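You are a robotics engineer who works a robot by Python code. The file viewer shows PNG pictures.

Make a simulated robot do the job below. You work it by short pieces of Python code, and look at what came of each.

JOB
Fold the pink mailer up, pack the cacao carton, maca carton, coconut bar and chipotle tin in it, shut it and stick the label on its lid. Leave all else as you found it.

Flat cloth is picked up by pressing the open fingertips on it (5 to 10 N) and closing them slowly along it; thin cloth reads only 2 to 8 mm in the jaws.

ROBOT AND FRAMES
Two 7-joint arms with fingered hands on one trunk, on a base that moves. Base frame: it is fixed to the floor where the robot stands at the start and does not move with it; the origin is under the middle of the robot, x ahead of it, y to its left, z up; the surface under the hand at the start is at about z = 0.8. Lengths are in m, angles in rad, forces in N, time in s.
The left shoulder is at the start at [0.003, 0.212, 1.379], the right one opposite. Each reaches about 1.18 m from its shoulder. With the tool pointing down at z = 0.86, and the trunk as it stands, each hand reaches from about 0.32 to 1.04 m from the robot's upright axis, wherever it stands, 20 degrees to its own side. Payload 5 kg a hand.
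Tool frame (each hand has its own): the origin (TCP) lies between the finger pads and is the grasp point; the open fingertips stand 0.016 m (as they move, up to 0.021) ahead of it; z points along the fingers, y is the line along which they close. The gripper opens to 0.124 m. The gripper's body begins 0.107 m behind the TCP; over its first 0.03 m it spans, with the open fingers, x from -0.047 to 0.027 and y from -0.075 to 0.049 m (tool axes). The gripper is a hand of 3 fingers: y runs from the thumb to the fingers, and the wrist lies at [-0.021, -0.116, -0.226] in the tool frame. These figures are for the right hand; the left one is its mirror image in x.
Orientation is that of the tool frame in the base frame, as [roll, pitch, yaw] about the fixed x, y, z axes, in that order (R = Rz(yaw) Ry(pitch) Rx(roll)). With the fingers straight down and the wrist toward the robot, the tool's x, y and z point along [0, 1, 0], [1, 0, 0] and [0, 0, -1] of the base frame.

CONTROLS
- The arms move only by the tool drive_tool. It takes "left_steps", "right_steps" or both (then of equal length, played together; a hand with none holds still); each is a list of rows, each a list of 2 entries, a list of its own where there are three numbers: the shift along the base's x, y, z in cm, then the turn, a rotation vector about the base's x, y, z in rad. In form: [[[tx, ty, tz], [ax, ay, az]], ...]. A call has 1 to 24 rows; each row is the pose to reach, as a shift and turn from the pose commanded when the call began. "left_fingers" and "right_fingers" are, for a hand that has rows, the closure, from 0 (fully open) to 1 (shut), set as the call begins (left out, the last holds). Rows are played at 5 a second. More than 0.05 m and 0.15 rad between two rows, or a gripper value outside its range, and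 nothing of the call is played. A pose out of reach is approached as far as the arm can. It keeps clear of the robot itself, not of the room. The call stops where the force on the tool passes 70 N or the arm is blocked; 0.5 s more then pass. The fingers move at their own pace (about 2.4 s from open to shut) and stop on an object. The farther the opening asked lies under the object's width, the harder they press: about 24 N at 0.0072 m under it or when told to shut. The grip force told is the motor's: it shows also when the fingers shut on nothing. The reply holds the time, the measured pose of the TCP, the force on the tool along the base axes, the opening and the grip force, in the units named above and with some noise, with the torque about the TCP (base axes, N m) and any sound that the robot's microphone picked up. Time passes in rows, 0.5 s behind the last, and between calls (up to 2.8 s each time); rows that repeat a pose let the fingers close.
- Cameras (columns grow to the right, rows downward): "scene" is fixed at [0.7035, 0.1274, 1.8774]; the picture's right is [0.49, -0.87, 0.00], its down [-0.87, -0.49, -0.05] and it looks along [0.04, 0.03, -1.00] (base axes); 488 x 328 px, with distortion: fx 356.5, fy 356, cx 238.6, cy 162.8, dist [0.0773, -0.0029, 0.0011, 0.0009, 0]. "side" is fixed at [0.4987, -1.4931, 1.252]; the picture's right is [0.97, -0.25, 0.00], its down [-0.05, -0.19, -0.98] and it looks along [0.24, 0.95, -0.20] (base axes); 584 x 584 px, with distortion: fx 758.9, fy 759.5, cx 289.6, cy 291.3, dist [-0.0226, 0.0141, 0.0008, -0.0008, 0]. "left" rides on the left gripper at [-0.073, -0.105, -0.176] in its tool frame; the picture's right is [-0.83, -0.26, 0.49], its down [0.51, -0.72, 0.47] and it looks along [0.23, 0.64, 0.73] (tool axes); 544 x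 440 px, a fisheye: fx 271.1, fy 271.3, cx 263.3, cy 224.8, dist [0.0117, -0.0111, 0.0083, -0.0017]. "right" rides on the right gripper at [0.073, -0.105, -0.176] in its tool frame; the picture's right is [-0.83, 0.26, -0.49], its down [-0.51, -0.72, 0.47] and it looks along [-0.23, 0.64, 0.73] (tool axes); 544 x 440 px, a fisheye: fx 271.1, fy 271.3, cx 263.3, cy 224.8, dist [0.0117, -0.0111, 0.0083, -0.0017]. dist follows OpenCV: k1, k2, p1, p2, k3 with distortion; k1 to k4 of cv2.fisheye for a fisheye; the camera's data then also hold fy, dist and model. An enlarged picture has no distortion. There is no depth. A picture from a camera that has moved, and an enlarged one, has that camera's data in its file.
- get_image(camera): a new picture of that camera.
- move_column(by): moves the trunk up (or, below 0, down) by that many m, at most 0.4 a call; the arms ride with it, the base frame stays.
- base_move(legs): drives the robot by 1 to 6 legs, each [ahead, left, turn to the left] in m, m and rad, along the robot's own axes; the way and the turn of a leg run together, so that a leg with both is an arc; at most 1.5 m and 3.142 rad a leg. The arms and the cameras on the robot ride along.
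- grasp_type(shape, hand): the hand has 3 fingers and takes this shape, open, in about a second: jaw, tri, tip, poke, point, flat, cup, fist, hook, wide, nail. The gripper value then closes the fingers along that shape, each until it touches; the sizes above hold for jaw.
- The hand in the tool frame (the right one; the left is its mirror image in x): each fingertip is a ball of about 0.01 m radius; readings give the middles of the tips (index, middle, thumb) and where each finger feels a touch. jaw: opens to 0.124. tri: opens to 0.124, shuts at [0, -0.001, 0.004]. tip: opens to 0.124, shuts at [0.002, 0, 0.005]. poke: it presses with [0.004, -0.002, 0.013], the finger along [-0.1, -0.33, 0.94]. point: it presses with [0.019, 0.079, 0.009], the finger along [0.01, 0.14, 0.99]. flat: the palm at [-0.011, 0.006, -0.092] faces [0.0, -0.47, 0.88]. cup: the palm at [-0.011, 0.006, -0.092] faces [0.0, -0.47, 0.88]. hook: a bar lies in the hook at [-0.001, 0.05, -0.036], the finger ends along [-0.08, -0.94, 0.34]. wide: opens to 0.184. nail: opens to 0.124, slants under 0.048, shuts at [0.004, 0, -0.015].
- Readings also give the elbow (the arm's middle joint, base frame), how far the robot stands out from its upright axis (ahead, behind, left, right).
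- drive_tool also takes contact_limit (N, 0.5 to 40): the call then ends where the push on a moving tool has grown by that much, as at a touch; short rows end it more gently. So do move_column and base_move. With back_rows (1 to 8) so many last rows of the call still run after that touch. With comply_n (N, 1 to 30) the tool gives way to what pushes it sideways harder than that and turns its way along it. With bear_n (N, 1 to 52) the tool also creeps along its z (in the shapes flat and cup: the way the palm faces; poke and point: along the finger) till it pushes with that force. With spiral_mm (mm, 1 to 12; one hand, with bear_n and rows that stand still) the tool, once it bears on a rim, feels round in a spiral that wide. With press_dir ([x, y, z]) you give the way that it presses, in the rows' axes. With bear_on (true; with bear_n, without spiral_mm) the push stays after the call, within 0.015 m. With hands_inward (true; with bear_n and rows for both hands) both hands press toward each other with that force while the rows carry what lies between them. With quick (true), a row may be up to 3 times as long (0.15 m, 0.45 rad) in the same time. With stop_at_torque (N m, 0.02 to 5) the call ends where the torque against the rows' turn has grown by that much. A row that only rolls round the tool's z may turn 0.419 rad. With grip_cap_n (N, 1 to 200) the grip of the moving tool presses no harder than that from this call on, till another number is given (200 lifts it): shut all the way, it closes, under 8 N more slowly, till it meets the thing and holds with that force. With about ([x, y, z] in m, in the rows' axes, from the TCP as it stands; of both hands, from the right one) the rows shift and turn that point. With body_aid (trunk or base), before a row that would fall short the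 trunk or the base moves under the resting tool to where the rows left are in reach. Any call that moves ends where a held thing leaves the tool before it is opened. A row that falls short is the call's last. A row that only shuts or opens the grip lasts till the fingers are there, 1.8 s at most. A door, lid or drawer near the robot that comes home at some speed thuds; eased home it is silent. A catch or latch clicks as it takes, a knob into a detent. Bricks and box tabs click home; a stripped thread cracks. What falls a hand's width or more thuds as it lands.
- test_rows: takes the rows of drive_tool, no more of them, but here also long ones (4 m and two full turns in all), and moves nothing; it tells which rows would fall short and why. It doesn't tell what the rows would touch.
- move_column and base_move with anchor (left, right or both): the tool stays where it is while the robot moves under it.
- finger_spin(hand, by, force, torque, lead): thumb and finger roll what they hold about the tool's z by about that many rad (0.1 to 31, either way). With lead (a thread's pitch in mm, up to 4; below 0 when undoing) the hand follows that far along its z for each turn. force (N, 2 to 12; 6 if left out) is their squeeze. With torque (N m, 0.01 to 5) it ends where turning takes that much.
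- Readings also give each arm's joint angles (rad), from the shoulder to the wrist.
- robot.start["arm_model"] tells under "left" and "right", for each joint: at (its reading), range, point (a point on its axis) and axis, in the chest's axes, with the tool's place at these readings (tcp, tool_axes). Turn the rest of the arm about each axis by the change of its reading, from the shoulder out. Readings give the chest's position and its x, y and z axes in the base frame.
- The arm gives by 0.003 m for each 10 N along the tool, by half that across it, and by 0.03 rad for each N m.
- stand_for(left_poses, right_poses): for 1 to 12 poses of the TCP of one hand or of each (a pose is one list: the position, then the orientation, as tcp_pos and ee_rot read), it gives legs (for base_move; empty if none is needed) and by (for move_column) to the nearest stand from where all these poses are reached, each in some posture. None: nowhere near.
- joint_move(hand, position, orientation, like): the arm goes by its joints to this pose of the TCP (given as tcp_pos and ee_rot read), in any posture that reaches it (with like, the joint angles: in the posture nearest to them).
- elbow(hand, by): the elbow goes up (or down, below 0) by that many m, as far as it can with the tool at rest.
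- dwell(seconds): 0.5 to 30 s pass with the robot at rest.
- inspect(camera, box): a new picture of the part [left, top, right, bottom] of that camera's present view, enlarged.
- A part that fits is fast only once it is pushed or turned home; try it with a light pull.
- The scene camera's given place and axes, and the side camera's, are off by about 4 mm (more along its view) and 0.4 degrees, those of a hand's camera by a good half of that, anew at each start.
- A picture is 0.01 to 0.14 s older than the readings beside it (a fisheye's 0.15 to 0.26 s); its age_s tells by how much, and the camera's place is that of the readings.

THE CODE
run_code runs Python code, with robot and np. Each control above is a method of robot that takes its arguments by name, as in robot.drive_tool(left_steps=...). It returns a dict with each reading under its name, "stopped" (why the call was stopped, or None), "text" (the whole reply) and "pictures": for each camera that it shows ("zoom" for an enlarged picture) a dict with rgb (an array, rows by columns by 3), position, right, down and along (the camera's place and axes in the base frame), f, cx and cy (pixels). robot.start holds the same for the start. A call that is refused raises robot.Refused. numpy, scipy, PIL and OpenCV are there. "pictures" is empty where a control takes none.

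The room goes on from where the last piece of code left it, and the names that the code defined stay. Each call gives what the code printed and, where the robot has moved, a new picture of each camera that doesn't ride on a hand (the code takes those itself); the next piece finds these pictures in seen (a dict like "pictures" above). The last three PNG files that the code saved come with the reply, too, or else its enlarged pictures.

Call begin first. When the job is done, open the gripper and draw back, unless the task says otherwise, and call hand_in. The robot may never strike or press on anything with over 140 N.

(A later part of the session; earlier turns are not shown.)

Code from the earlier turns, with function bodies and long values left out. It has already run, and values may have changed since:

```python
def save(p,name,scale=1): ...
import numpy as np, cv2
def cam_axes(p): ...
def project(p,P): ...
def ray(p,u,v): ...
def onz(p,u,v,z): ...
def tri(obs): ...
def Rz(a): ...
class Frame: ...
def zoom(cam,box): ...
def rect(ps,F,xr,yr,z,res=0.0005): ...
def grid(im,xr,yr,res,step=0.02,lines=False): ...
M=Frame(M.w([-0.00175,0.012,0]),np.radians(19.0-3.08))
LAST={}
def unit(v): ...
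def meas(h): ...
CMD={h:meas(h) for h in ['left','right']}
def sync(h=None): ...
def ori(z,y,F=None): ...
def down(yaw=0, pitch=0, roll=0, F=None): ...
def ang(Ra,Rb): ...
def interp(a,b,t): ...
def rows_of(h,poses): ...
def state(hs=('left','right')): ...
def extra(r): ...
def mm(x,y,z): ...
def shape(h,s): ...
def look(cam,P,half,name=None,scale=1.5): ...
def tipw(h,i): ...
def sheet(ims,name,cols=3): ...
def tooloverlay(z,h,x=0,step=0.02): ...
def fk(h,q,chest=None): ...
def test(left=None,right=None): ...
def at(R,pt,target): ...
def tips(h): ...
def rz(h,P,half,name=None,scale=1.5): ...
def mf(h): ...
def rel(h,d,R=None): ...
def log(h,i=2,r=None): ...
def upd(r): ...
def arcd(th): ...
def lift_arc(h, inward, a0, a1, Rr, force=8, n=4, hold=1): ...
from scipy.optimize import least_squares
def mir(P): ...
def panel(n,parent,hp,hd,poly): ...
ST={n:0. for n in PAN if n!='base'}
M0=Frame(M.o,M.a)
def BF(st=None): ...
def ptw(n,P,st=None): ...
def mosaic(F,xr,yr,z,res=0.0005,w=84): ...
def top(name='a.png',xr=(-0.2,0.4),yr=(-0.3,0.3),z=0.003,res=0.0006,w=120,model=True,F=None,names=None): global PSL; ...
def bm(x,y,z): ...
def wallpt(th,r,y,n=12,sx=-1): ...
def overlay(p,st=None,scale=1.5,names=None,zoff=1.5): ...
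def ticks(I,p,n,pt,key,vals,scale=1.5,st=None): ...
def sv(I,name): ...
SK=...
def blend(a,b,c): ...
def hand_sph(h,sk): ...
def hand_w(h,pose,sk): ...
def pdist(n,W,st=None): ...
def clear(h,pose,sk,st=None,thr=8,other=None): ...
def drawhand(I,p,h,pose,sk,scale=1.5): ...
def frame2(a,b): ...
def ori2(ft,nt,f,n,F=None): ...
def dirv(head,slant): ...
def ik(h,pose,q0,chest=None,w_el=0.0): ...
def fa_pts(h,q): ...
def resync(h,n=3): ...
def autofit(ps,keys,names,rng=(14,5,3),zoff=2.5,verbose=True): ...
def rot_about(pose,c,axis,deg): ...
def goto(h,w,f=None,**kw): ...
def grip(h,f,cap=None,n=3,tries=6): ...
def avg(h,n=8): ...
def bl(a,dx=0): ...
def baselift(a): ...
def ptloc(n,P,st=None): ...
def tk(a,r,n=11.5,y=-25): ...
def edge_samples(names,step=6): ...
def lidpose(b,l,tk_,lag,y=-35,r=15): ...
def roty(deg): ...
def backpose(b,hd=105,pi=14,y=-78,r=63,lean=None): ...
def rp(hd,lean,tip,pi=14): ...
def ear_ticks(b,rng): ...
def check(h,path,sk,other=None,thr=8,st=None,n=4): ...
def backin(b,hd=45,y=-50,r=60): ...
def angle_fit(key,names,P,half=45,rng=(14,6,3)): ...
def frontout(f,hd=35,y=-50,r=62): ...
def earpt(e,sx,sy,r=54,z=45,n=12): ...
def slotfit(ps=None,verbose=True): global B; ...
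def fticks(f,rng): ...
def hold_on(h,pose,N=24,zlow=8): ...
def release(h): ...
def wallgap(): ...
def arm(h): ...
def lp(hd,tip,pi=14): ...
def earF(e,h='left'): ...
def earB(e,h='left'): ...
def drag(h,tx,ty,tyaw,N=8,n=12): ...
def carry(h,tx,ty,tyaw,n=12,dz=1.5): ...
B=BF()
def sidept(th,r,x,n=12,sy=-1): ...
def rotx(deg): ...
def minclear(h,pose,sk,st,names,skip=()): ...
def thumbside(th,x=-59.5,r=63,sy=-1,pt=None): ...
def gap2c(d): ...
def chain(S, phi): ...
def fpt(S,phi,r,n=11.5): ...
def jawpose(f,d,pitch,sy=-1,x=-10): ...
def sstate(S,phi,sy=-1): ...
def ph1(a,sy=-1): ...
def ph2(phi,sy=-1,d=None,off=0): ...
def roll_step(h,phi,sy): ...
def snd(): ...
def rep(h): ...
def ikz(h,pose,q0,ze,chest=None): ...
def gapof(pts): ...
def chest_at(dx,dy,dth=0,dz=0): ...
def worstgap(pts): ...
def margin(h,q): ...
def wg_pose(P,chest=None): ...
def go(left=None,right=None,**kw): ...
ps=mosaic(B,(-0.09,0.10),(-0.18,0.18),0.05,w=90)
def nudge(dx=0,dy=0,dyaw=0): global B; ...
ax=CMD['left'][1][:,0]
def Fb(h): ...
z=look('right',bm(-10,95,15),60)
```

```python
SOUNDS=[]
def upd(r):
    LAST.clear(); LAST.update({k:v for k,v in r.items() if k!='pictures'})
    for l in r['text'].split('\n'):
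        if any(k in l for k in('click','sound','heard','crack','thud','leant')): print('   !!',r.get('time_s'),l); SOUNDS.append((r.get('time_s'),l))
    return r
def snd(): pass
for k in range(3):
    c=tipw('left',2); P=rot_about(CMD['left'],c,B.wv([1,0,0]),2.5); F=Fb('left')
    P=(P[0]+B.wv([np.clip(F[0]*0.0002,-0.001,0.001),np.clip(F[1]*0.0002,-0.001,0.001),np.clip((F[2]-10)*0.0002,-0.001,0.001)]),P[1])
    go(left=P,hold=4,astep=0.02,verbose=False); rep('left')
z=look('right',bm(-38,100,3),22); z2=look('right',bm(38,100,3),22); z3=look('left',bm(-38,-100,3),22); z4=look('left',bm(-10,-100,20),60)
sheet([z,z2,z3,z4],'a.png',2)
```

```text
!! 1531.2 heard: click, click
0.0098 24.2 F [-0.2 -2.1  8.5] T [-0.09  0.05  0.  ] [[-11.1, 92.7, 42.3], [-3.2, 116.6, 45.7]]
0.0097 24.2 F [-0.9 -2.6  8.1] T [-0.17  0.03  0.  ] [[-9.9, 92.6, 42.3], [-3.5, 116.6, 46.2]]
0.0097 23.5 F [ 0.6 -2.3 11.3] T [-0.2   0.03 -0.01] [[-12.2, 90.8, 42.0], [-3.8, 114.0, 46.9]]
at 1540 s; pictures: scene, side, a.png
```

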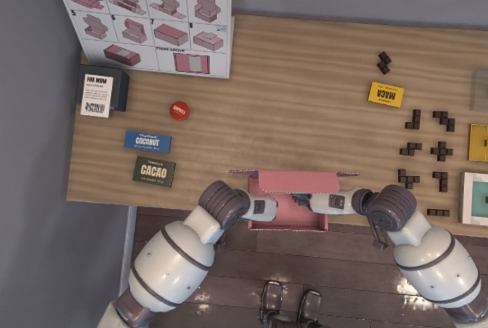

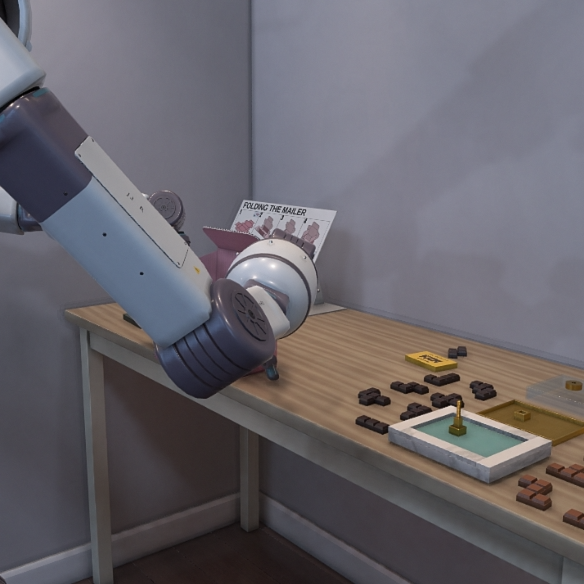

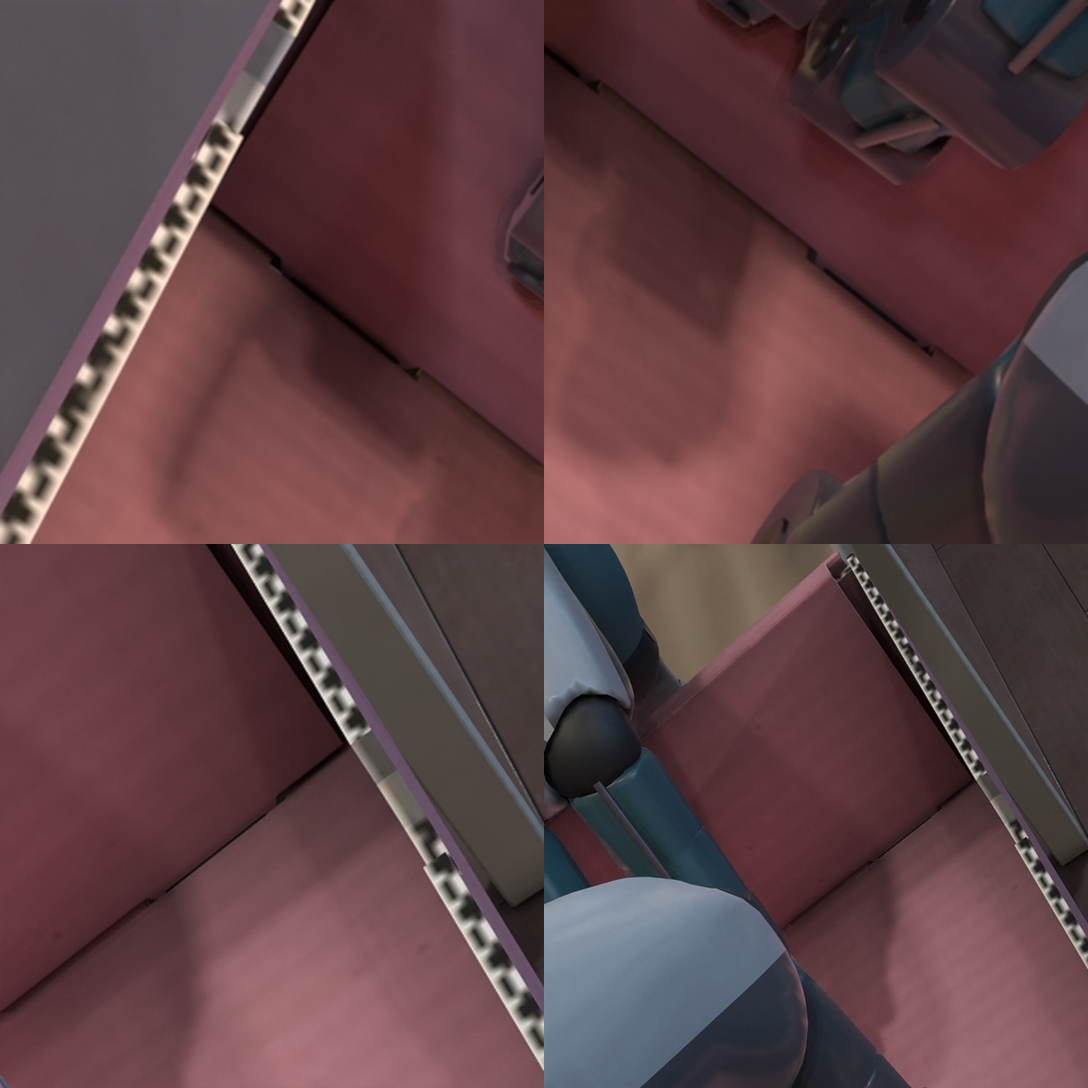

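```python
for k in range(3):
    c=tipw('left',2); P=rot_about(CMD['left'],c,B.wv([1,0,0]),-2.5); F=Fb('left')
    P=(P[0]+B.wv(np.clip(F*0.0002,-0.001,0.001)),P[1])
    go(left=P,hold=3,astep=0.02,verbose=False); rep('left')
release('right'); rep('left')
pathR=[(bm(0,-100,60),CMD['right'][1]),(bm(-10,-100,125),down(85,0,F=B)),(bm(-80,-230,150),down(60,0,F=B))]
check('right',pathR,'jaw0'); go(right=pathR,step=0.02); rep('left')
resync('left'); rep('left')
ims=[robot.get_image(camera=c)['pictures'][c] for c in ('left','right')]+[look('scene',bm(0,0,40),75)]
sheet([overlay(p,scale=1.3) for p in ims],'a.png',2)
```

```text
0.0094 23.9 F [-1.3 -0.5  6.2] T [-0.11  0.03  0.04] [[-12.1, 91.8, 41.8], [-3.9, 114.4, 46.6]]
0.0091 23.6 F [0.2 0.1 4.7] T [-0.08  0.05  0.14] [[-13.1, 92.0, 42.2], [-2.9, 116.2, 47.1]]
0.0085 24.2 F [2.  1.7 2.4] T [-0.12  0.03  0.09] [[-13.0, 93.1, 44.1], [-3.2, 116.0, 46.8]]
0.0099 23.4 F [ 0.4 -0.3  2.8] T [-0.1  -0.05  0.04] [[-11.9, 89.4, 43.5], [-1.4, 113.8, 47.6]]
clear: [[['table:i3 12'], ['table:i3 22']], [], []]
  > left_touch: [[-0.0104, 0.0062, 0.0045], [0.0152, 0.0062, 0.0036], [0.0, -0.0042, 0.0021]]
  > stops so far: 2
right M [-185.8 -246.1  143.5] err [-2.3 -2.  -6.5] 0.018 F [-0.2  0.3  0.2] w 0.1186 g 0.2 q [ 0.6   0.54 -0.74  2.06  0.96 -1.37 -0.26]
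0.0086 24.1 F [-1.7 -0.3  5.8] T [-0.08  0.01  0.02] [[-12.1, 89.0, 43.2], [-2.4, 114.1, 46.4]]
0.0091 23.6 F [-0.6 -0.6  4.1] T [-0.06 -0.01  0.02] [[-10.2, 90.3, 43.6], [-2.5, 114.9, 47.5]]
at 1557 s; pictures: scene, side, a.png
```

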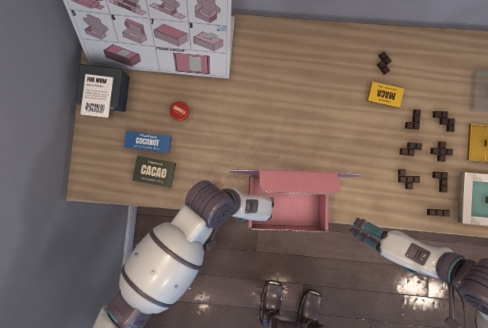

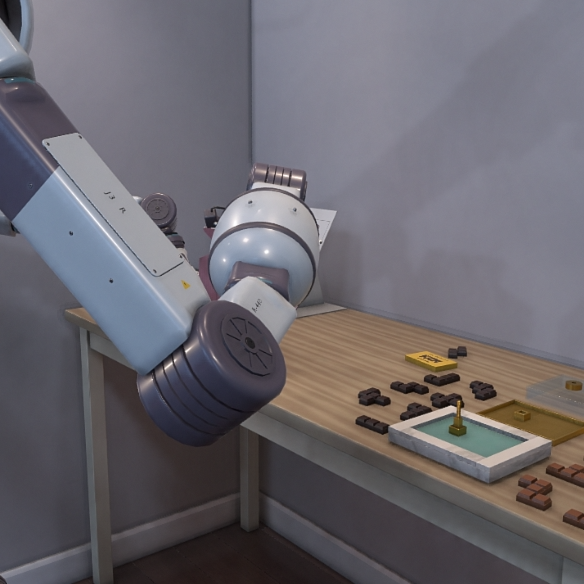

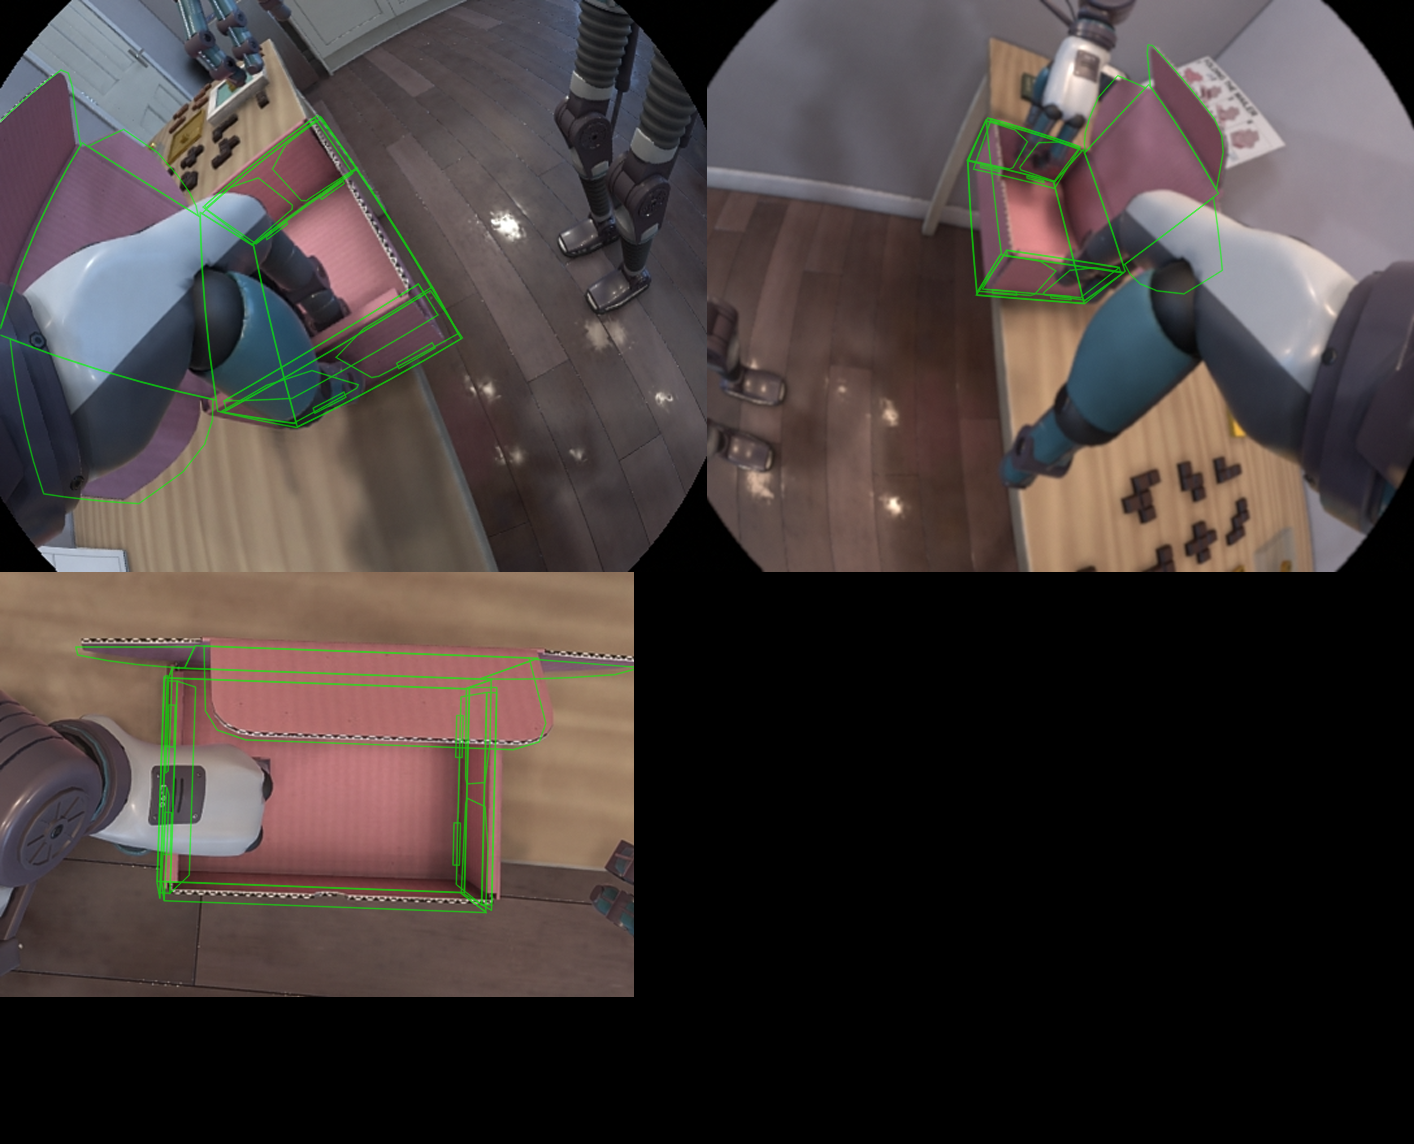

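```python
ST.update(SL=90,TL=90,IL=90); nudge(3,-2,0.3)
tx,ty,tyaw=-45,-25,6
B0=BF(); P=CMD['left']; w=[(P[0]+[0,0,0.007],P[1])]
for t in np.linspace(0,1,9)[1:]:
    s=dict(ST,x=ST['x']+(tx-ST['x'])*t,y=ST['y']+(ty-ST['y'])*t,yaw=ST['yaw']+(tyaw-ST['yaw'])*t); Bt=BF(s)
    w.append((Bt.w(B0.l(P[0]))+[0,0,0.007],Bt.R@B0.R.T@P[1]))
go(left=w[:1],step=0.003,hold=2,verbose=False); rep('left')
for k in (1,3,5,7):
    r=go(left=w[k:k+2],step=0.008,hold=2,verbose=False); rep('left')
    if r['stopped'] or np.linalg.norm(Fb('left'))>12: print('halt'); break
else:
    ST.update(x=tx,y=ty,yaw=tyaw); B=BF()
    r=go(left=rel('left',[0,0,-20]),step=0.002,contact_limit=3,verbose=False); print(r['stopped']); rep('left')
ims=[robot.get_image(camera=c)['pictures'][c] for c in ('left','right')]+[look('scene',bm(0,0,40),75)]
sheet([overlay(p,scale=1.3) for p in ims],'a.png',2)
```

```text
0.0091 23.8 F [-0.1 -0.3  0.3] T [-0.05  0.01  0.03] [[-11.9, 93.6, 48.1], [-3.3, 117.4, 52.0]]
0.0094 23.9 F [ 0.1 -0.6 -0.5] T [-0.01  0.02 -0.04] [[14.5, 82.8, 48.5], [24.4, 105.7, 52.1]]
0.0088 24.2 F [ 0.5  0.4 -0.6] T [-0.02  0.02  0.  ] [[40.6, 73.0, 48.7], [49.7, 96.2, 51.9]]
0.0088 23.9 F [ 0.1 -0.1 -0. ] T [-0.06  0.03  0.03] [[65.8, 62.8, 49.1], [75.2, 84.9, 51.6]]
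0.0088 24.3 F [-0.3 -0.7 -0.6] T [-0.06  0.04 -0.02] [[91.9, 53.0, 49.8], [101.7, 75.0, 52.2]]
stopped in row 6 (left hand): the force on the tool changed by as much as was asked; the commanded pose now lies on the row's line, as far along as the tool got
0.0092 24.2 F [ 0.2 -0.2 -0.2] T [-0.06  0.06 -0.01] [[-13.6, 93.2, 43.4], [-5.7, 117.2, 46.1]]
at 1565 s; pictures: scene, side, a.png
```

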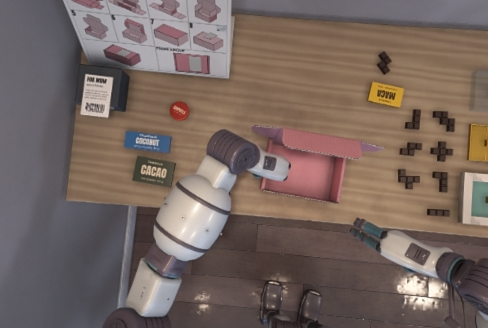

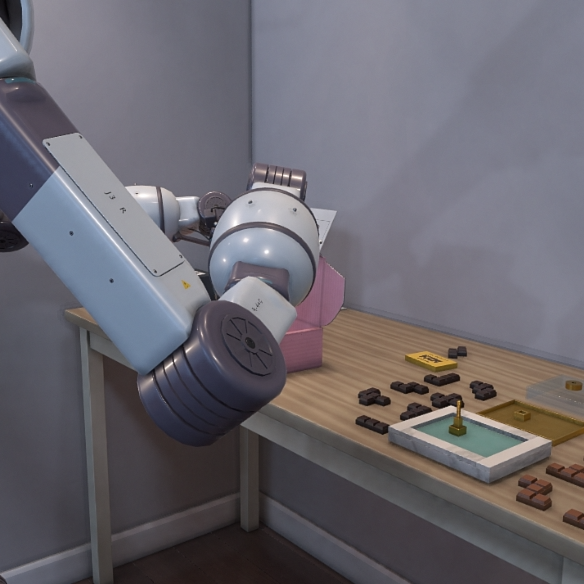

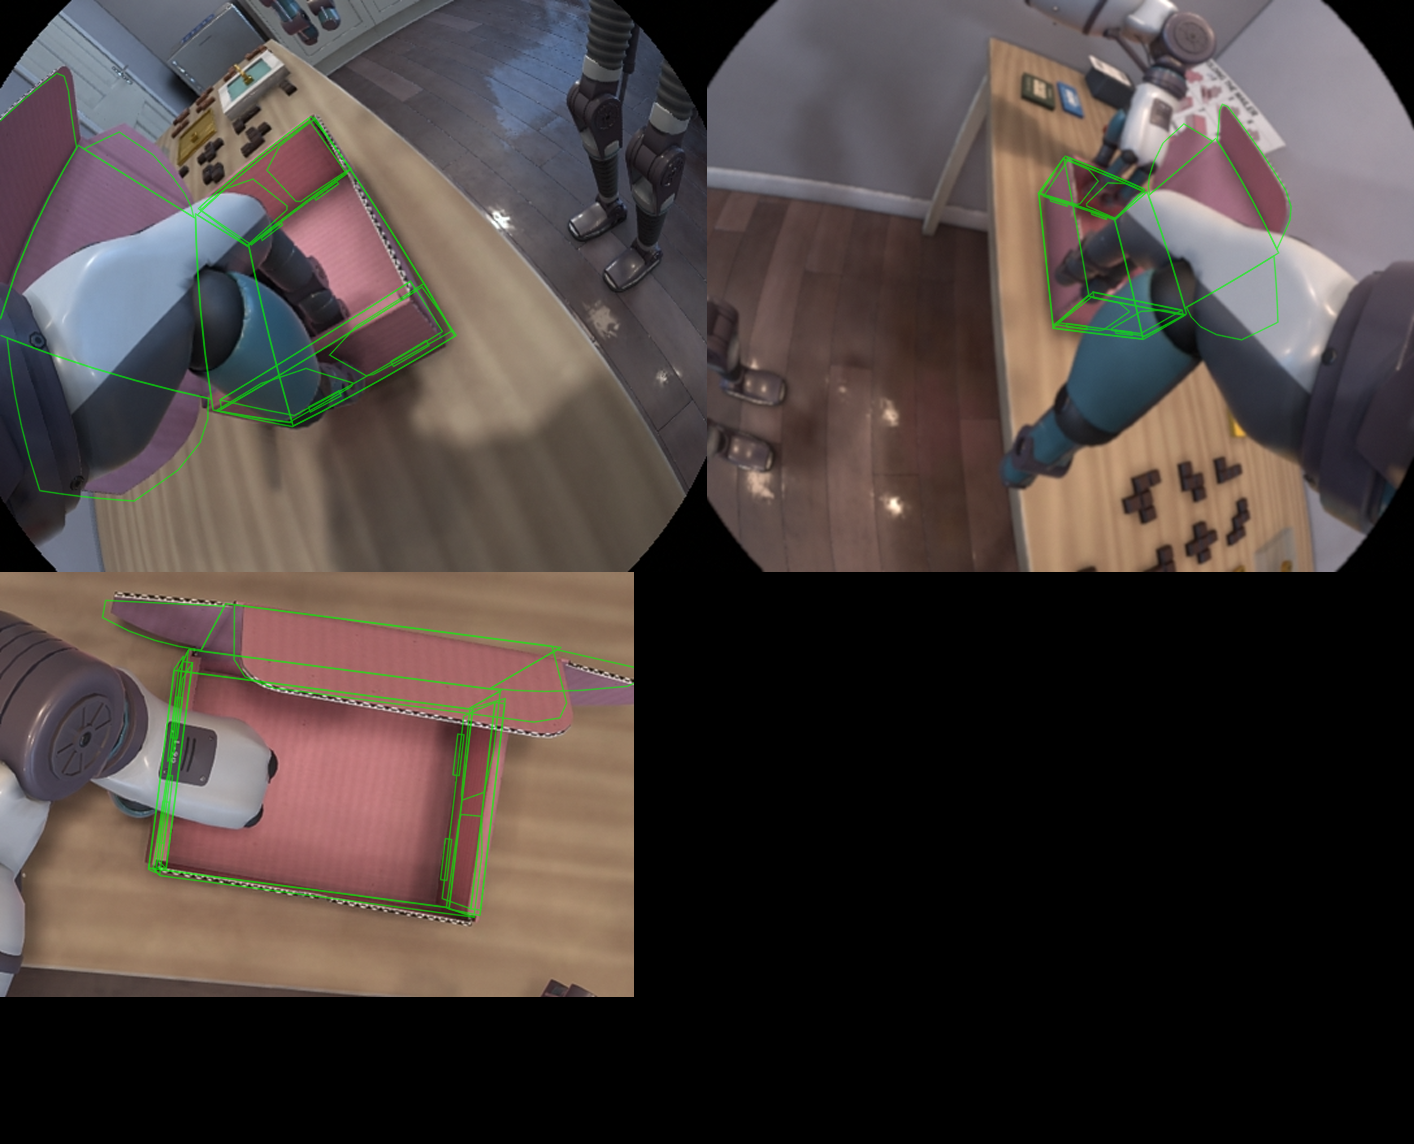

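```python
grip('left',0.65); resync('left')
pathL=[rel('left',[0,0,70]),(bm(-50,120,150),down(-80,0,F=B)),(bm(-140,200,170),down(-40,0,F=B))]
print([np.round(wg_pose(P),2).tolist() for P in pathL]); check('left',pathL,blend('jaw0','jaw1',0.65))
go(left=pathL,step=0.02)
ps=mosaic(B,(-0.09,0.10),(-0.15,0.15),0.05,w=100)
sheet([overlay(p,scale=1.5) for p in ps],'a.png',2)
```

```text
left grip 0.0417 0.1 [[-0.0081, 0.0308, 0.0053], [0.0157, 0.0314, 0.0047], [0.0006, -0.0326, 0.0036]] None
[[189.53, 0.7], [145.37, 0.65], [79.42, 0.52]]
clear: [[], [], []]
  > stops so far: 2
left M [-207.4  159.5  170. ] err [-2.3  0.3 -0. ] 0.008 F [0.3 0.1 0.4] w 0.0417 g 0.1 q [-0.24  1.23  0.13  2.11  1.28 -0.9  -0.18]
at 1574 s; pictures: scene, side, a.png
```

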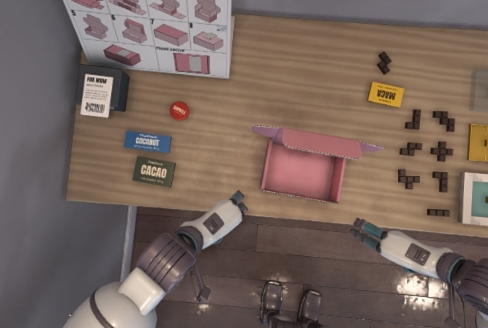

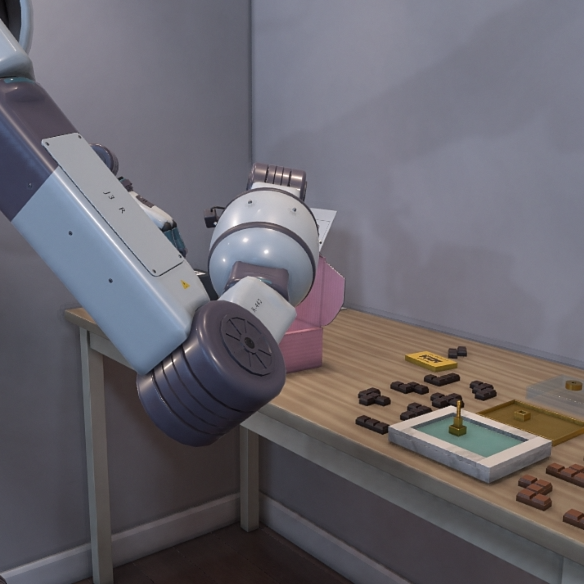

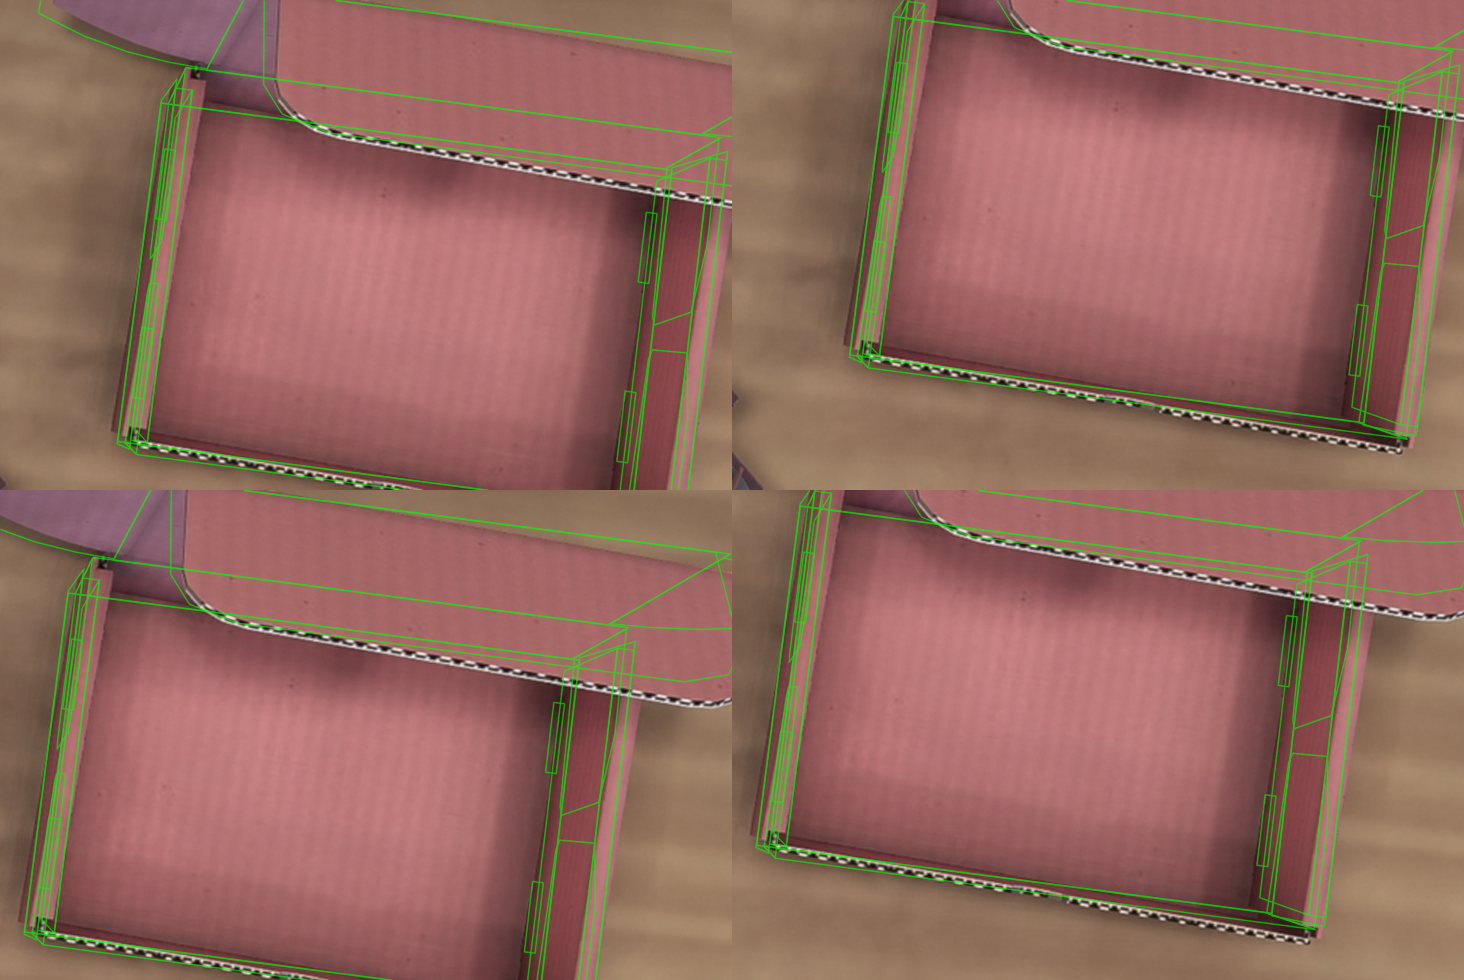

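```python
def pickfit(obs,keys,scale=1.5):
    global B
    def res(x):
        s=dict(ST); s.update(zip(keys,x))
        return np.concatenate([project(p,ptw(n,np.array([q],float),s))[0]-((np.array(uv)+0.5)/scale-0.5) for p,n,q,uv in obs])
    so=least_squares(res,[ST[k] for k in keys]); ST.update(zip(keys,[float(v) for v in so.x])); B=BF(); print({k:round(ST[k],1) for k in keys},so.fun.round(1))
pickfit([(ps[1],'F',(-149,105,1.5),(131,356)),(ps[1],'F',(-149,-105,1.5),(669,451)),(ps[0],'B',(149.5,105,1.5),(194,68))],['x','y','yaw'])
z=look('scene',bm(20,0,80),75)
top('b.png',xr=(-0.22,0.12),yr=(0.28,0.53),z=0.015,res=0.0004,w=84,model=False)
top('c.png',xr=(0.16,0.32),yr=(-0.32,-0.13),z=0.015,res=0.0003,w=84,model=False)
sv(overlay(z,scale=2.5),'a.png')
```

```text
{'x': -46.4, 'y': -25.6, 'yaw': 4.0} [ 0.4  3.4 -0.8  0.1  0.3 -3.5]
at 1574 s; pictures: b.png, c.png, a.png
```

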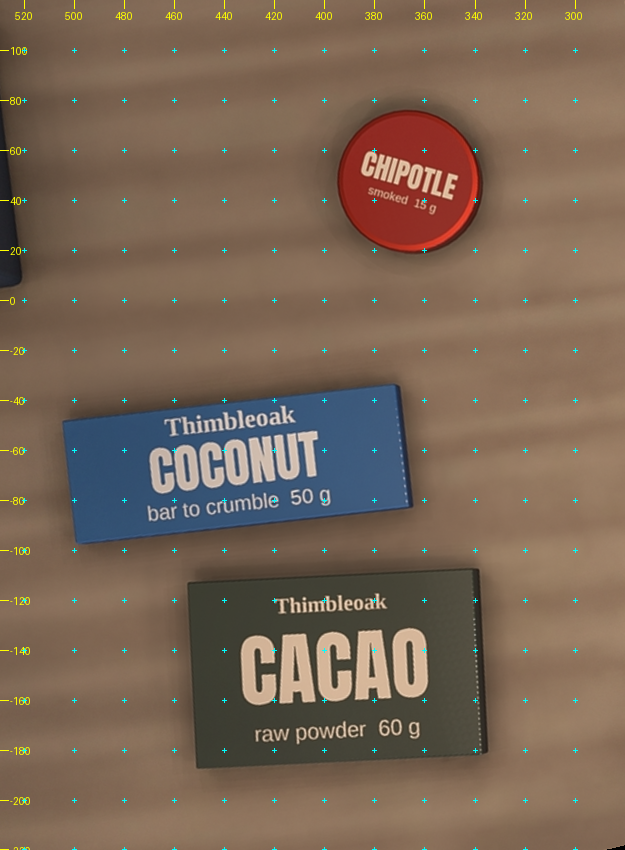

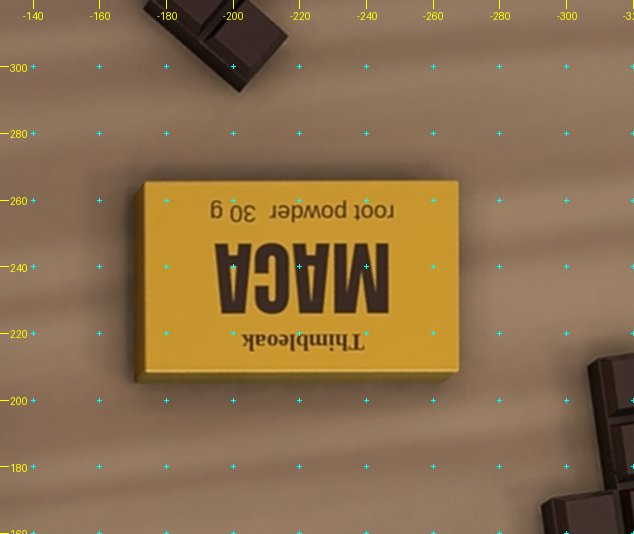

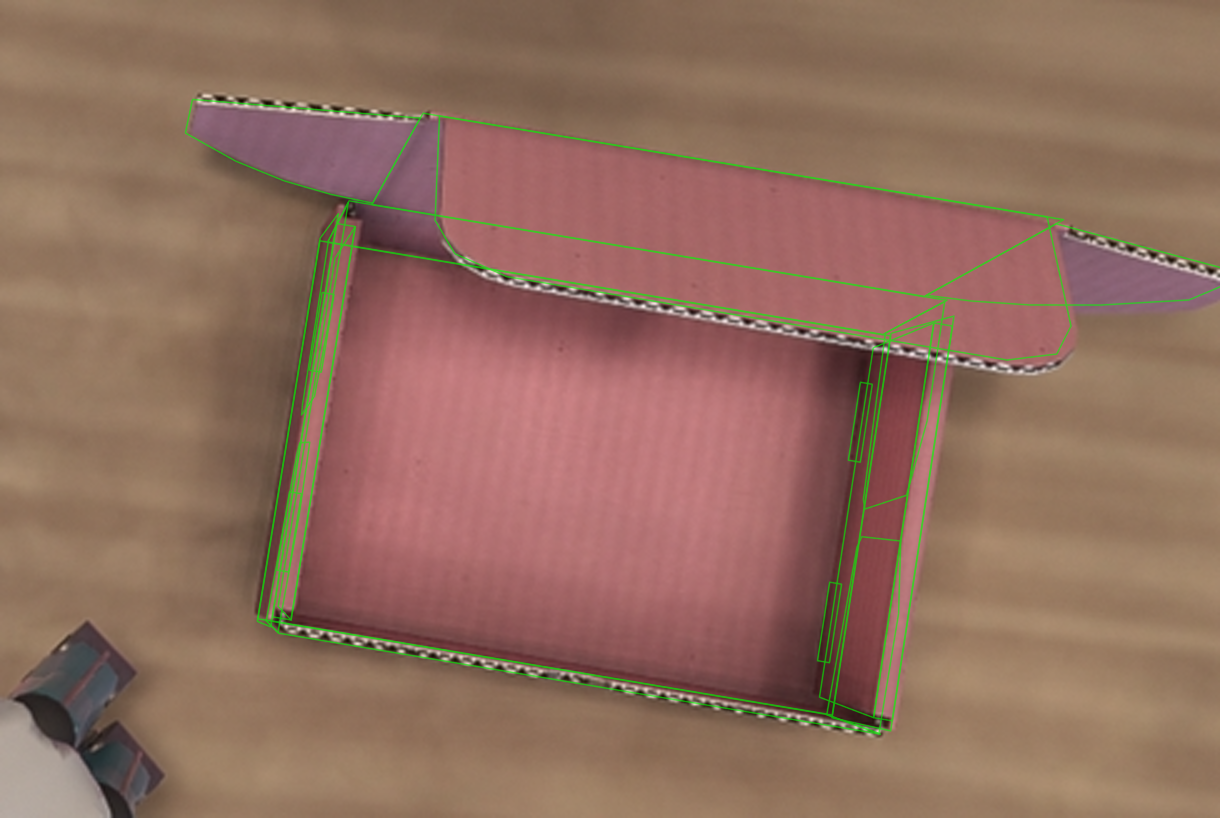

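```python
print(SK['jaw0'],SK['jaw1'])
ST['tuck']=52
def mc(h,P,c,names=None):
    W,r,t=hand_w(h,P,blend('jaw0','jaw1',c)); o=[]
    for n in (names or ['F','B','lid','tuck','IL','IR','TL','TR','dL','dR']):
        d=pdist(n,W)[0]-r; i=d.argmin()
        if d[i]<25: o.append('%s:%s %.0f'%(n,t[i],d[i]))
    return o
for nm,wd,z in (('cacao across',74,18),('cacao long',116,18),('maca across',57,34),('coco',49,45),('tin',56,56)):
    c=gap2c(wd+20+8)
    for hd in ((-90,) if 'long' in nm else (0,)):
        for x in (-15,-8,0):
            print(nm,hd,x,mc('left',(bm(x,0,z),down(hd,0,F=B)),c),'| above',mc('left',(bm(x,0,105),down(hd,0,F=B)),c))
```

```text
{'i': [(10, 56, -48), (9, 66, -18), (9, 71, 4)], 'm': [(-16, 55, -40), (-16, 68, -14), (-16, 72, 5)], 't': [(2, -56, -62), (0, -66, -22), (0, -72, 2)]} {'i': [(10, 36, -42), (9, 22, -12), (8, 10, 5)], 'm': [(-16, 40, -33), (-16, 21, -4), (-16, 6, 4)], 't': [(2, -37, -60), (0, -18, -20), (0, -10, 4)]}
cacao across 0 -15 ['F:t1 -7', 'B:m2 24'] | above ['F:t3 13']
cacao across 0 -8 ['F:t1 0', 'B:m2 17', 'lid:i1 25'] | above ['F:t3 16', 'lid:m2 24']
cacao across 0 0 ['F:t1 8', 'B:m2 9', 'lid:i1 17'] | above ['F:t3 21', 'B:i3 24', 'lid:m2 16']
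cacao long -90 -15 ['tuck:wrist -13', 'IL:t3 18', 'IR:m3 18'] | above ['tuck:wrist -6', 'IR:m3 25', 'TR:m3 25']
cacao long -90 -8 ['lid:wrist 21', 'tuck:wrist -17', 'IL:t3 18', 'IR:m3 18', 'dL:wrist 22'] | above ['tuck:wrist -13', 'IR:m3 25', 'TR:m3 25']
cacao long -90 0 ['lid:wrist 13', 'tuck:wrist -23', 'IL:t3 18', 'IR:m3 18', 'dL:wrist 14'] | above ['tuck:wrist -20', 'IR:m3 25', 'TR:m3 25']
maca across 0 -15 ['F:t2 -0'] | above ['F:t3 17']
maca across 0 -8 ['F:t2 6', 'B:m1 23'] | above ['F:t3 21']
maca across 0 0 ['F:t2 14', 'B:m1 16', 'lid:m1 17'] | above ['lid:m1 21']
coco 0 -15 ['F:t2 3'] | above ['F:t3 19']
coco 0 -8 ['F:t2 10'] | above ['F:t3 24']
coco 0 0 ['F:t2 18', 'B:m1 17', 'lid:m1 17'] | above ['lid:m1 22']
tin 0 -15 ['F:t2 2'] | above ['F:t3 17']
tin 0 -8 ['F:t2 9'] | above ['F:t3 22']
tin 0 0 ['F:t2 17', 'B:m2 18', 'lid:m1 17'] | above ['lid:m1 21']
at 1574 s; pictures: none, as the robot has not moved
```

```python
resync('left')
Rc=down(2.5)
pathL=[(mm(-190,280,140),down(-15)),(mm(-147.8,388,90),Rc),(mm(-147.8,388,45),Rc)]
print([np.round(wg_pose(P),2).tolist() for P in pathL]); test(left=pathL)
go(left=pathL[:2],lf=0.35); grip('left',0.35)
goto('left',pathL[2]); tips('left'); print(wallgap())
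def boxpts(cx,cy,lx,ly,yaw,h,F=None):
    F=F or M; Q=Rz(np.radians(yaw))[:2,:2]; c=np.array([[-1,-1],[-1,1],[1,1],[1,-1]])*np.array([lx,ly])/2@Q.T+[cx,cy]
    return [F.w(np.c_[c,np.full(4,z)]/1000) for z in (0,h)]
def drawbox(I,p,bp,scale=1.5,col=(0,255,0)):
    L=[np.r_[bp[0],bp[0][:1]],np.r_[bp[1],bp[1][:1]]]+[np.array([bp[0][i],bp[1][i]]) for i in range(len(bp[0]))]
    for P in L:
        P=np.concatenate([np.linspace(P[i],P[i+1],8) for i in range(len(P)-1)]); uv=(project(p,P)+0.5)*scale-0.5
        cv2.polylines(I,[(uv*16).astype(np.int32)],False,col,1,cv2.LINE_AA,4)
    return I
def big(p,scale=1.5): return cv2.resize(np.asarray(p['rgb']).astype(np.uint8),None,fx=scale,fy=scale,interpolation=cv2.INTER_CUBIC)
CAC=(-147.3,395.5,74,116,2.6,16.5); COC=(-65.5,435,49,134,6.3,10)
z=look('left',mm(-120,380,10),110); I=big(z,2)
for b in (CAC,COC): drawbox(I,z,boxpts(*b),2)
sv(I,'a.png')
```

```text
[[74.65, 0.58], [82.67, 0.67], [88.71, 0.68]]
every row is in reach
left fingertips at the last pose, as now bent (base frame): [[0.636, 0.355, 0.832], [0.628, 0.378, 0.832], [0.573, 0.342, 0.833]]
  > stops so far: 2
left M [-146.9  386.6   87.8] err [ 0.9 -1.4 -2.2] 0.017 F [-0.1  0.1  0.3] w 0.0813 g 0.0 q [-0.16  1.11  0.14  1.68  1.06 -0.84  0.12]
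left grip 0.0813 0.2 [[-0.0079, 0.0495, 0.0048], [0.016, 0.0502, 0.0052], [-0.0001, -0.0505, 0.0039]] None
left tips M [[-99.4, 382.4, 38.7], [-99.6, 406.4, 38.4], [-199.6, 386.2, 39.7]]
130.60319112242308
at 1583 s; pictures: scene, side, a.png
```

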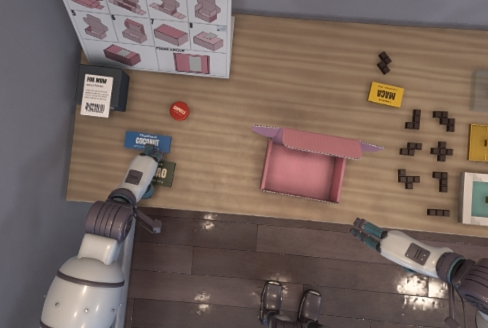

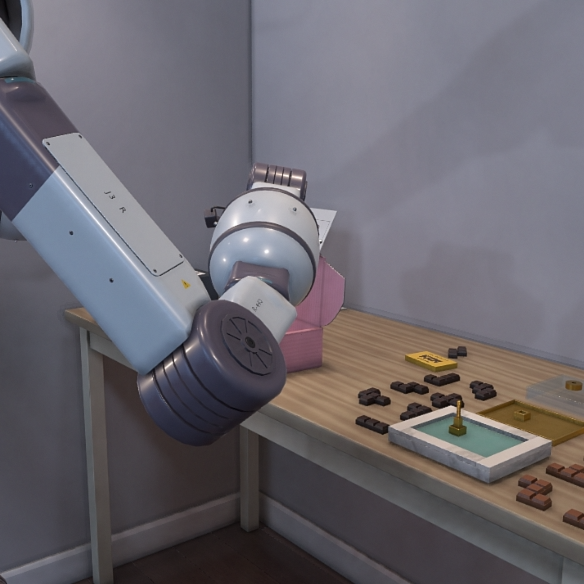

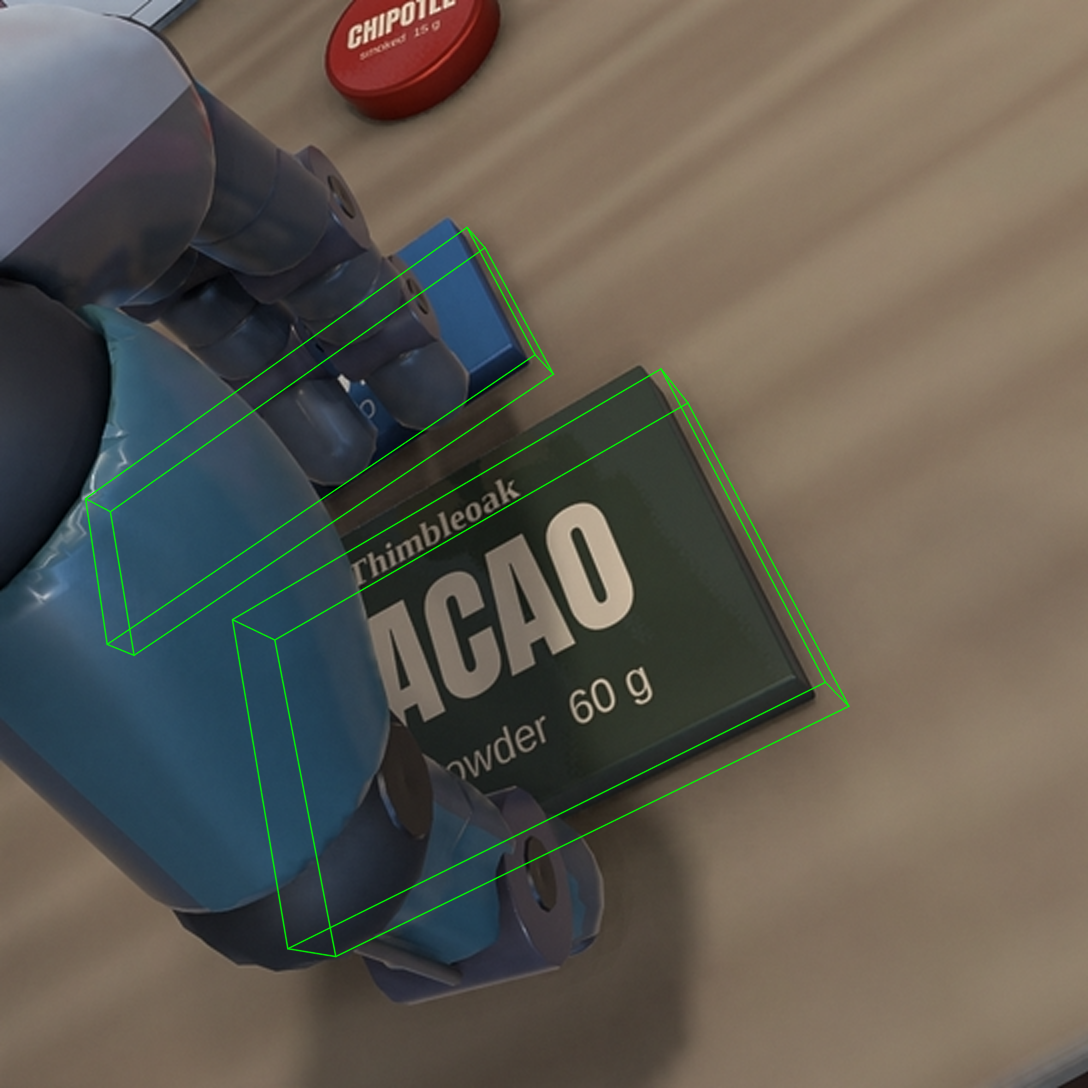

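```python
def drawtips(I,p,h,scale=1.5):
    # hand pose as implied by the picture's own camera data
    Rc=np.array([p['right'],p['down'],p['along']]).T
    Pw=[]
    for i in range(3):
        c=tipw(h,i); uv=(project(p,c)[0]+0.5)*scale-0.5; d=np.linalg.norm(c-p['position']); e=unit(np.cross(c-p['position'],[0,0,1]))
        r=np.linalg.norm(project(p,c+0.01*e)[0]-project(p,c)[0])*scale; cv2.circle(I,(int(uv[0]),int(uv[1])),int(r),(255,255,0),1,cv2.LINE_AA)
    return I
ims=[]
for k in range(2):
    upd(robot.dwell(seconds=0.5)); z=look('left',mm(-120,380,10),110); I=big(z,1.4)
    for b in (CAC,COC): drawbox(I,z,boxpts(*b),1.4)
    drawtips(I,z,'left',1.4); ims.append(I); print(M.l(z['position'])*1000,np.round(z['along'],4))
z2=look('scene',mm(-110,390,10),30); I=big(z2,1.5)
for b in (CAC,COC): drawbox(I,z2,boxpts(*b),1.5)
drawtips(I,z2,'left',1.5); ims.append(I)
sheet(ims,'a.png',2); tips('left')
```

```text
[-251.3186  311.1946  221.1   ] [ 0.5356  0.4213 -0.7319]
[-251.3186  311.1946  221.    ] [ 0.5356  0.4214 -0.7318]
left tips M [[-99.2, 382.6, 38.5], [-99.6, 406.6, 38.1], [-199.5, 386.1, 39.6]]
at 1584 s; pictures: scene, side, a.png
```

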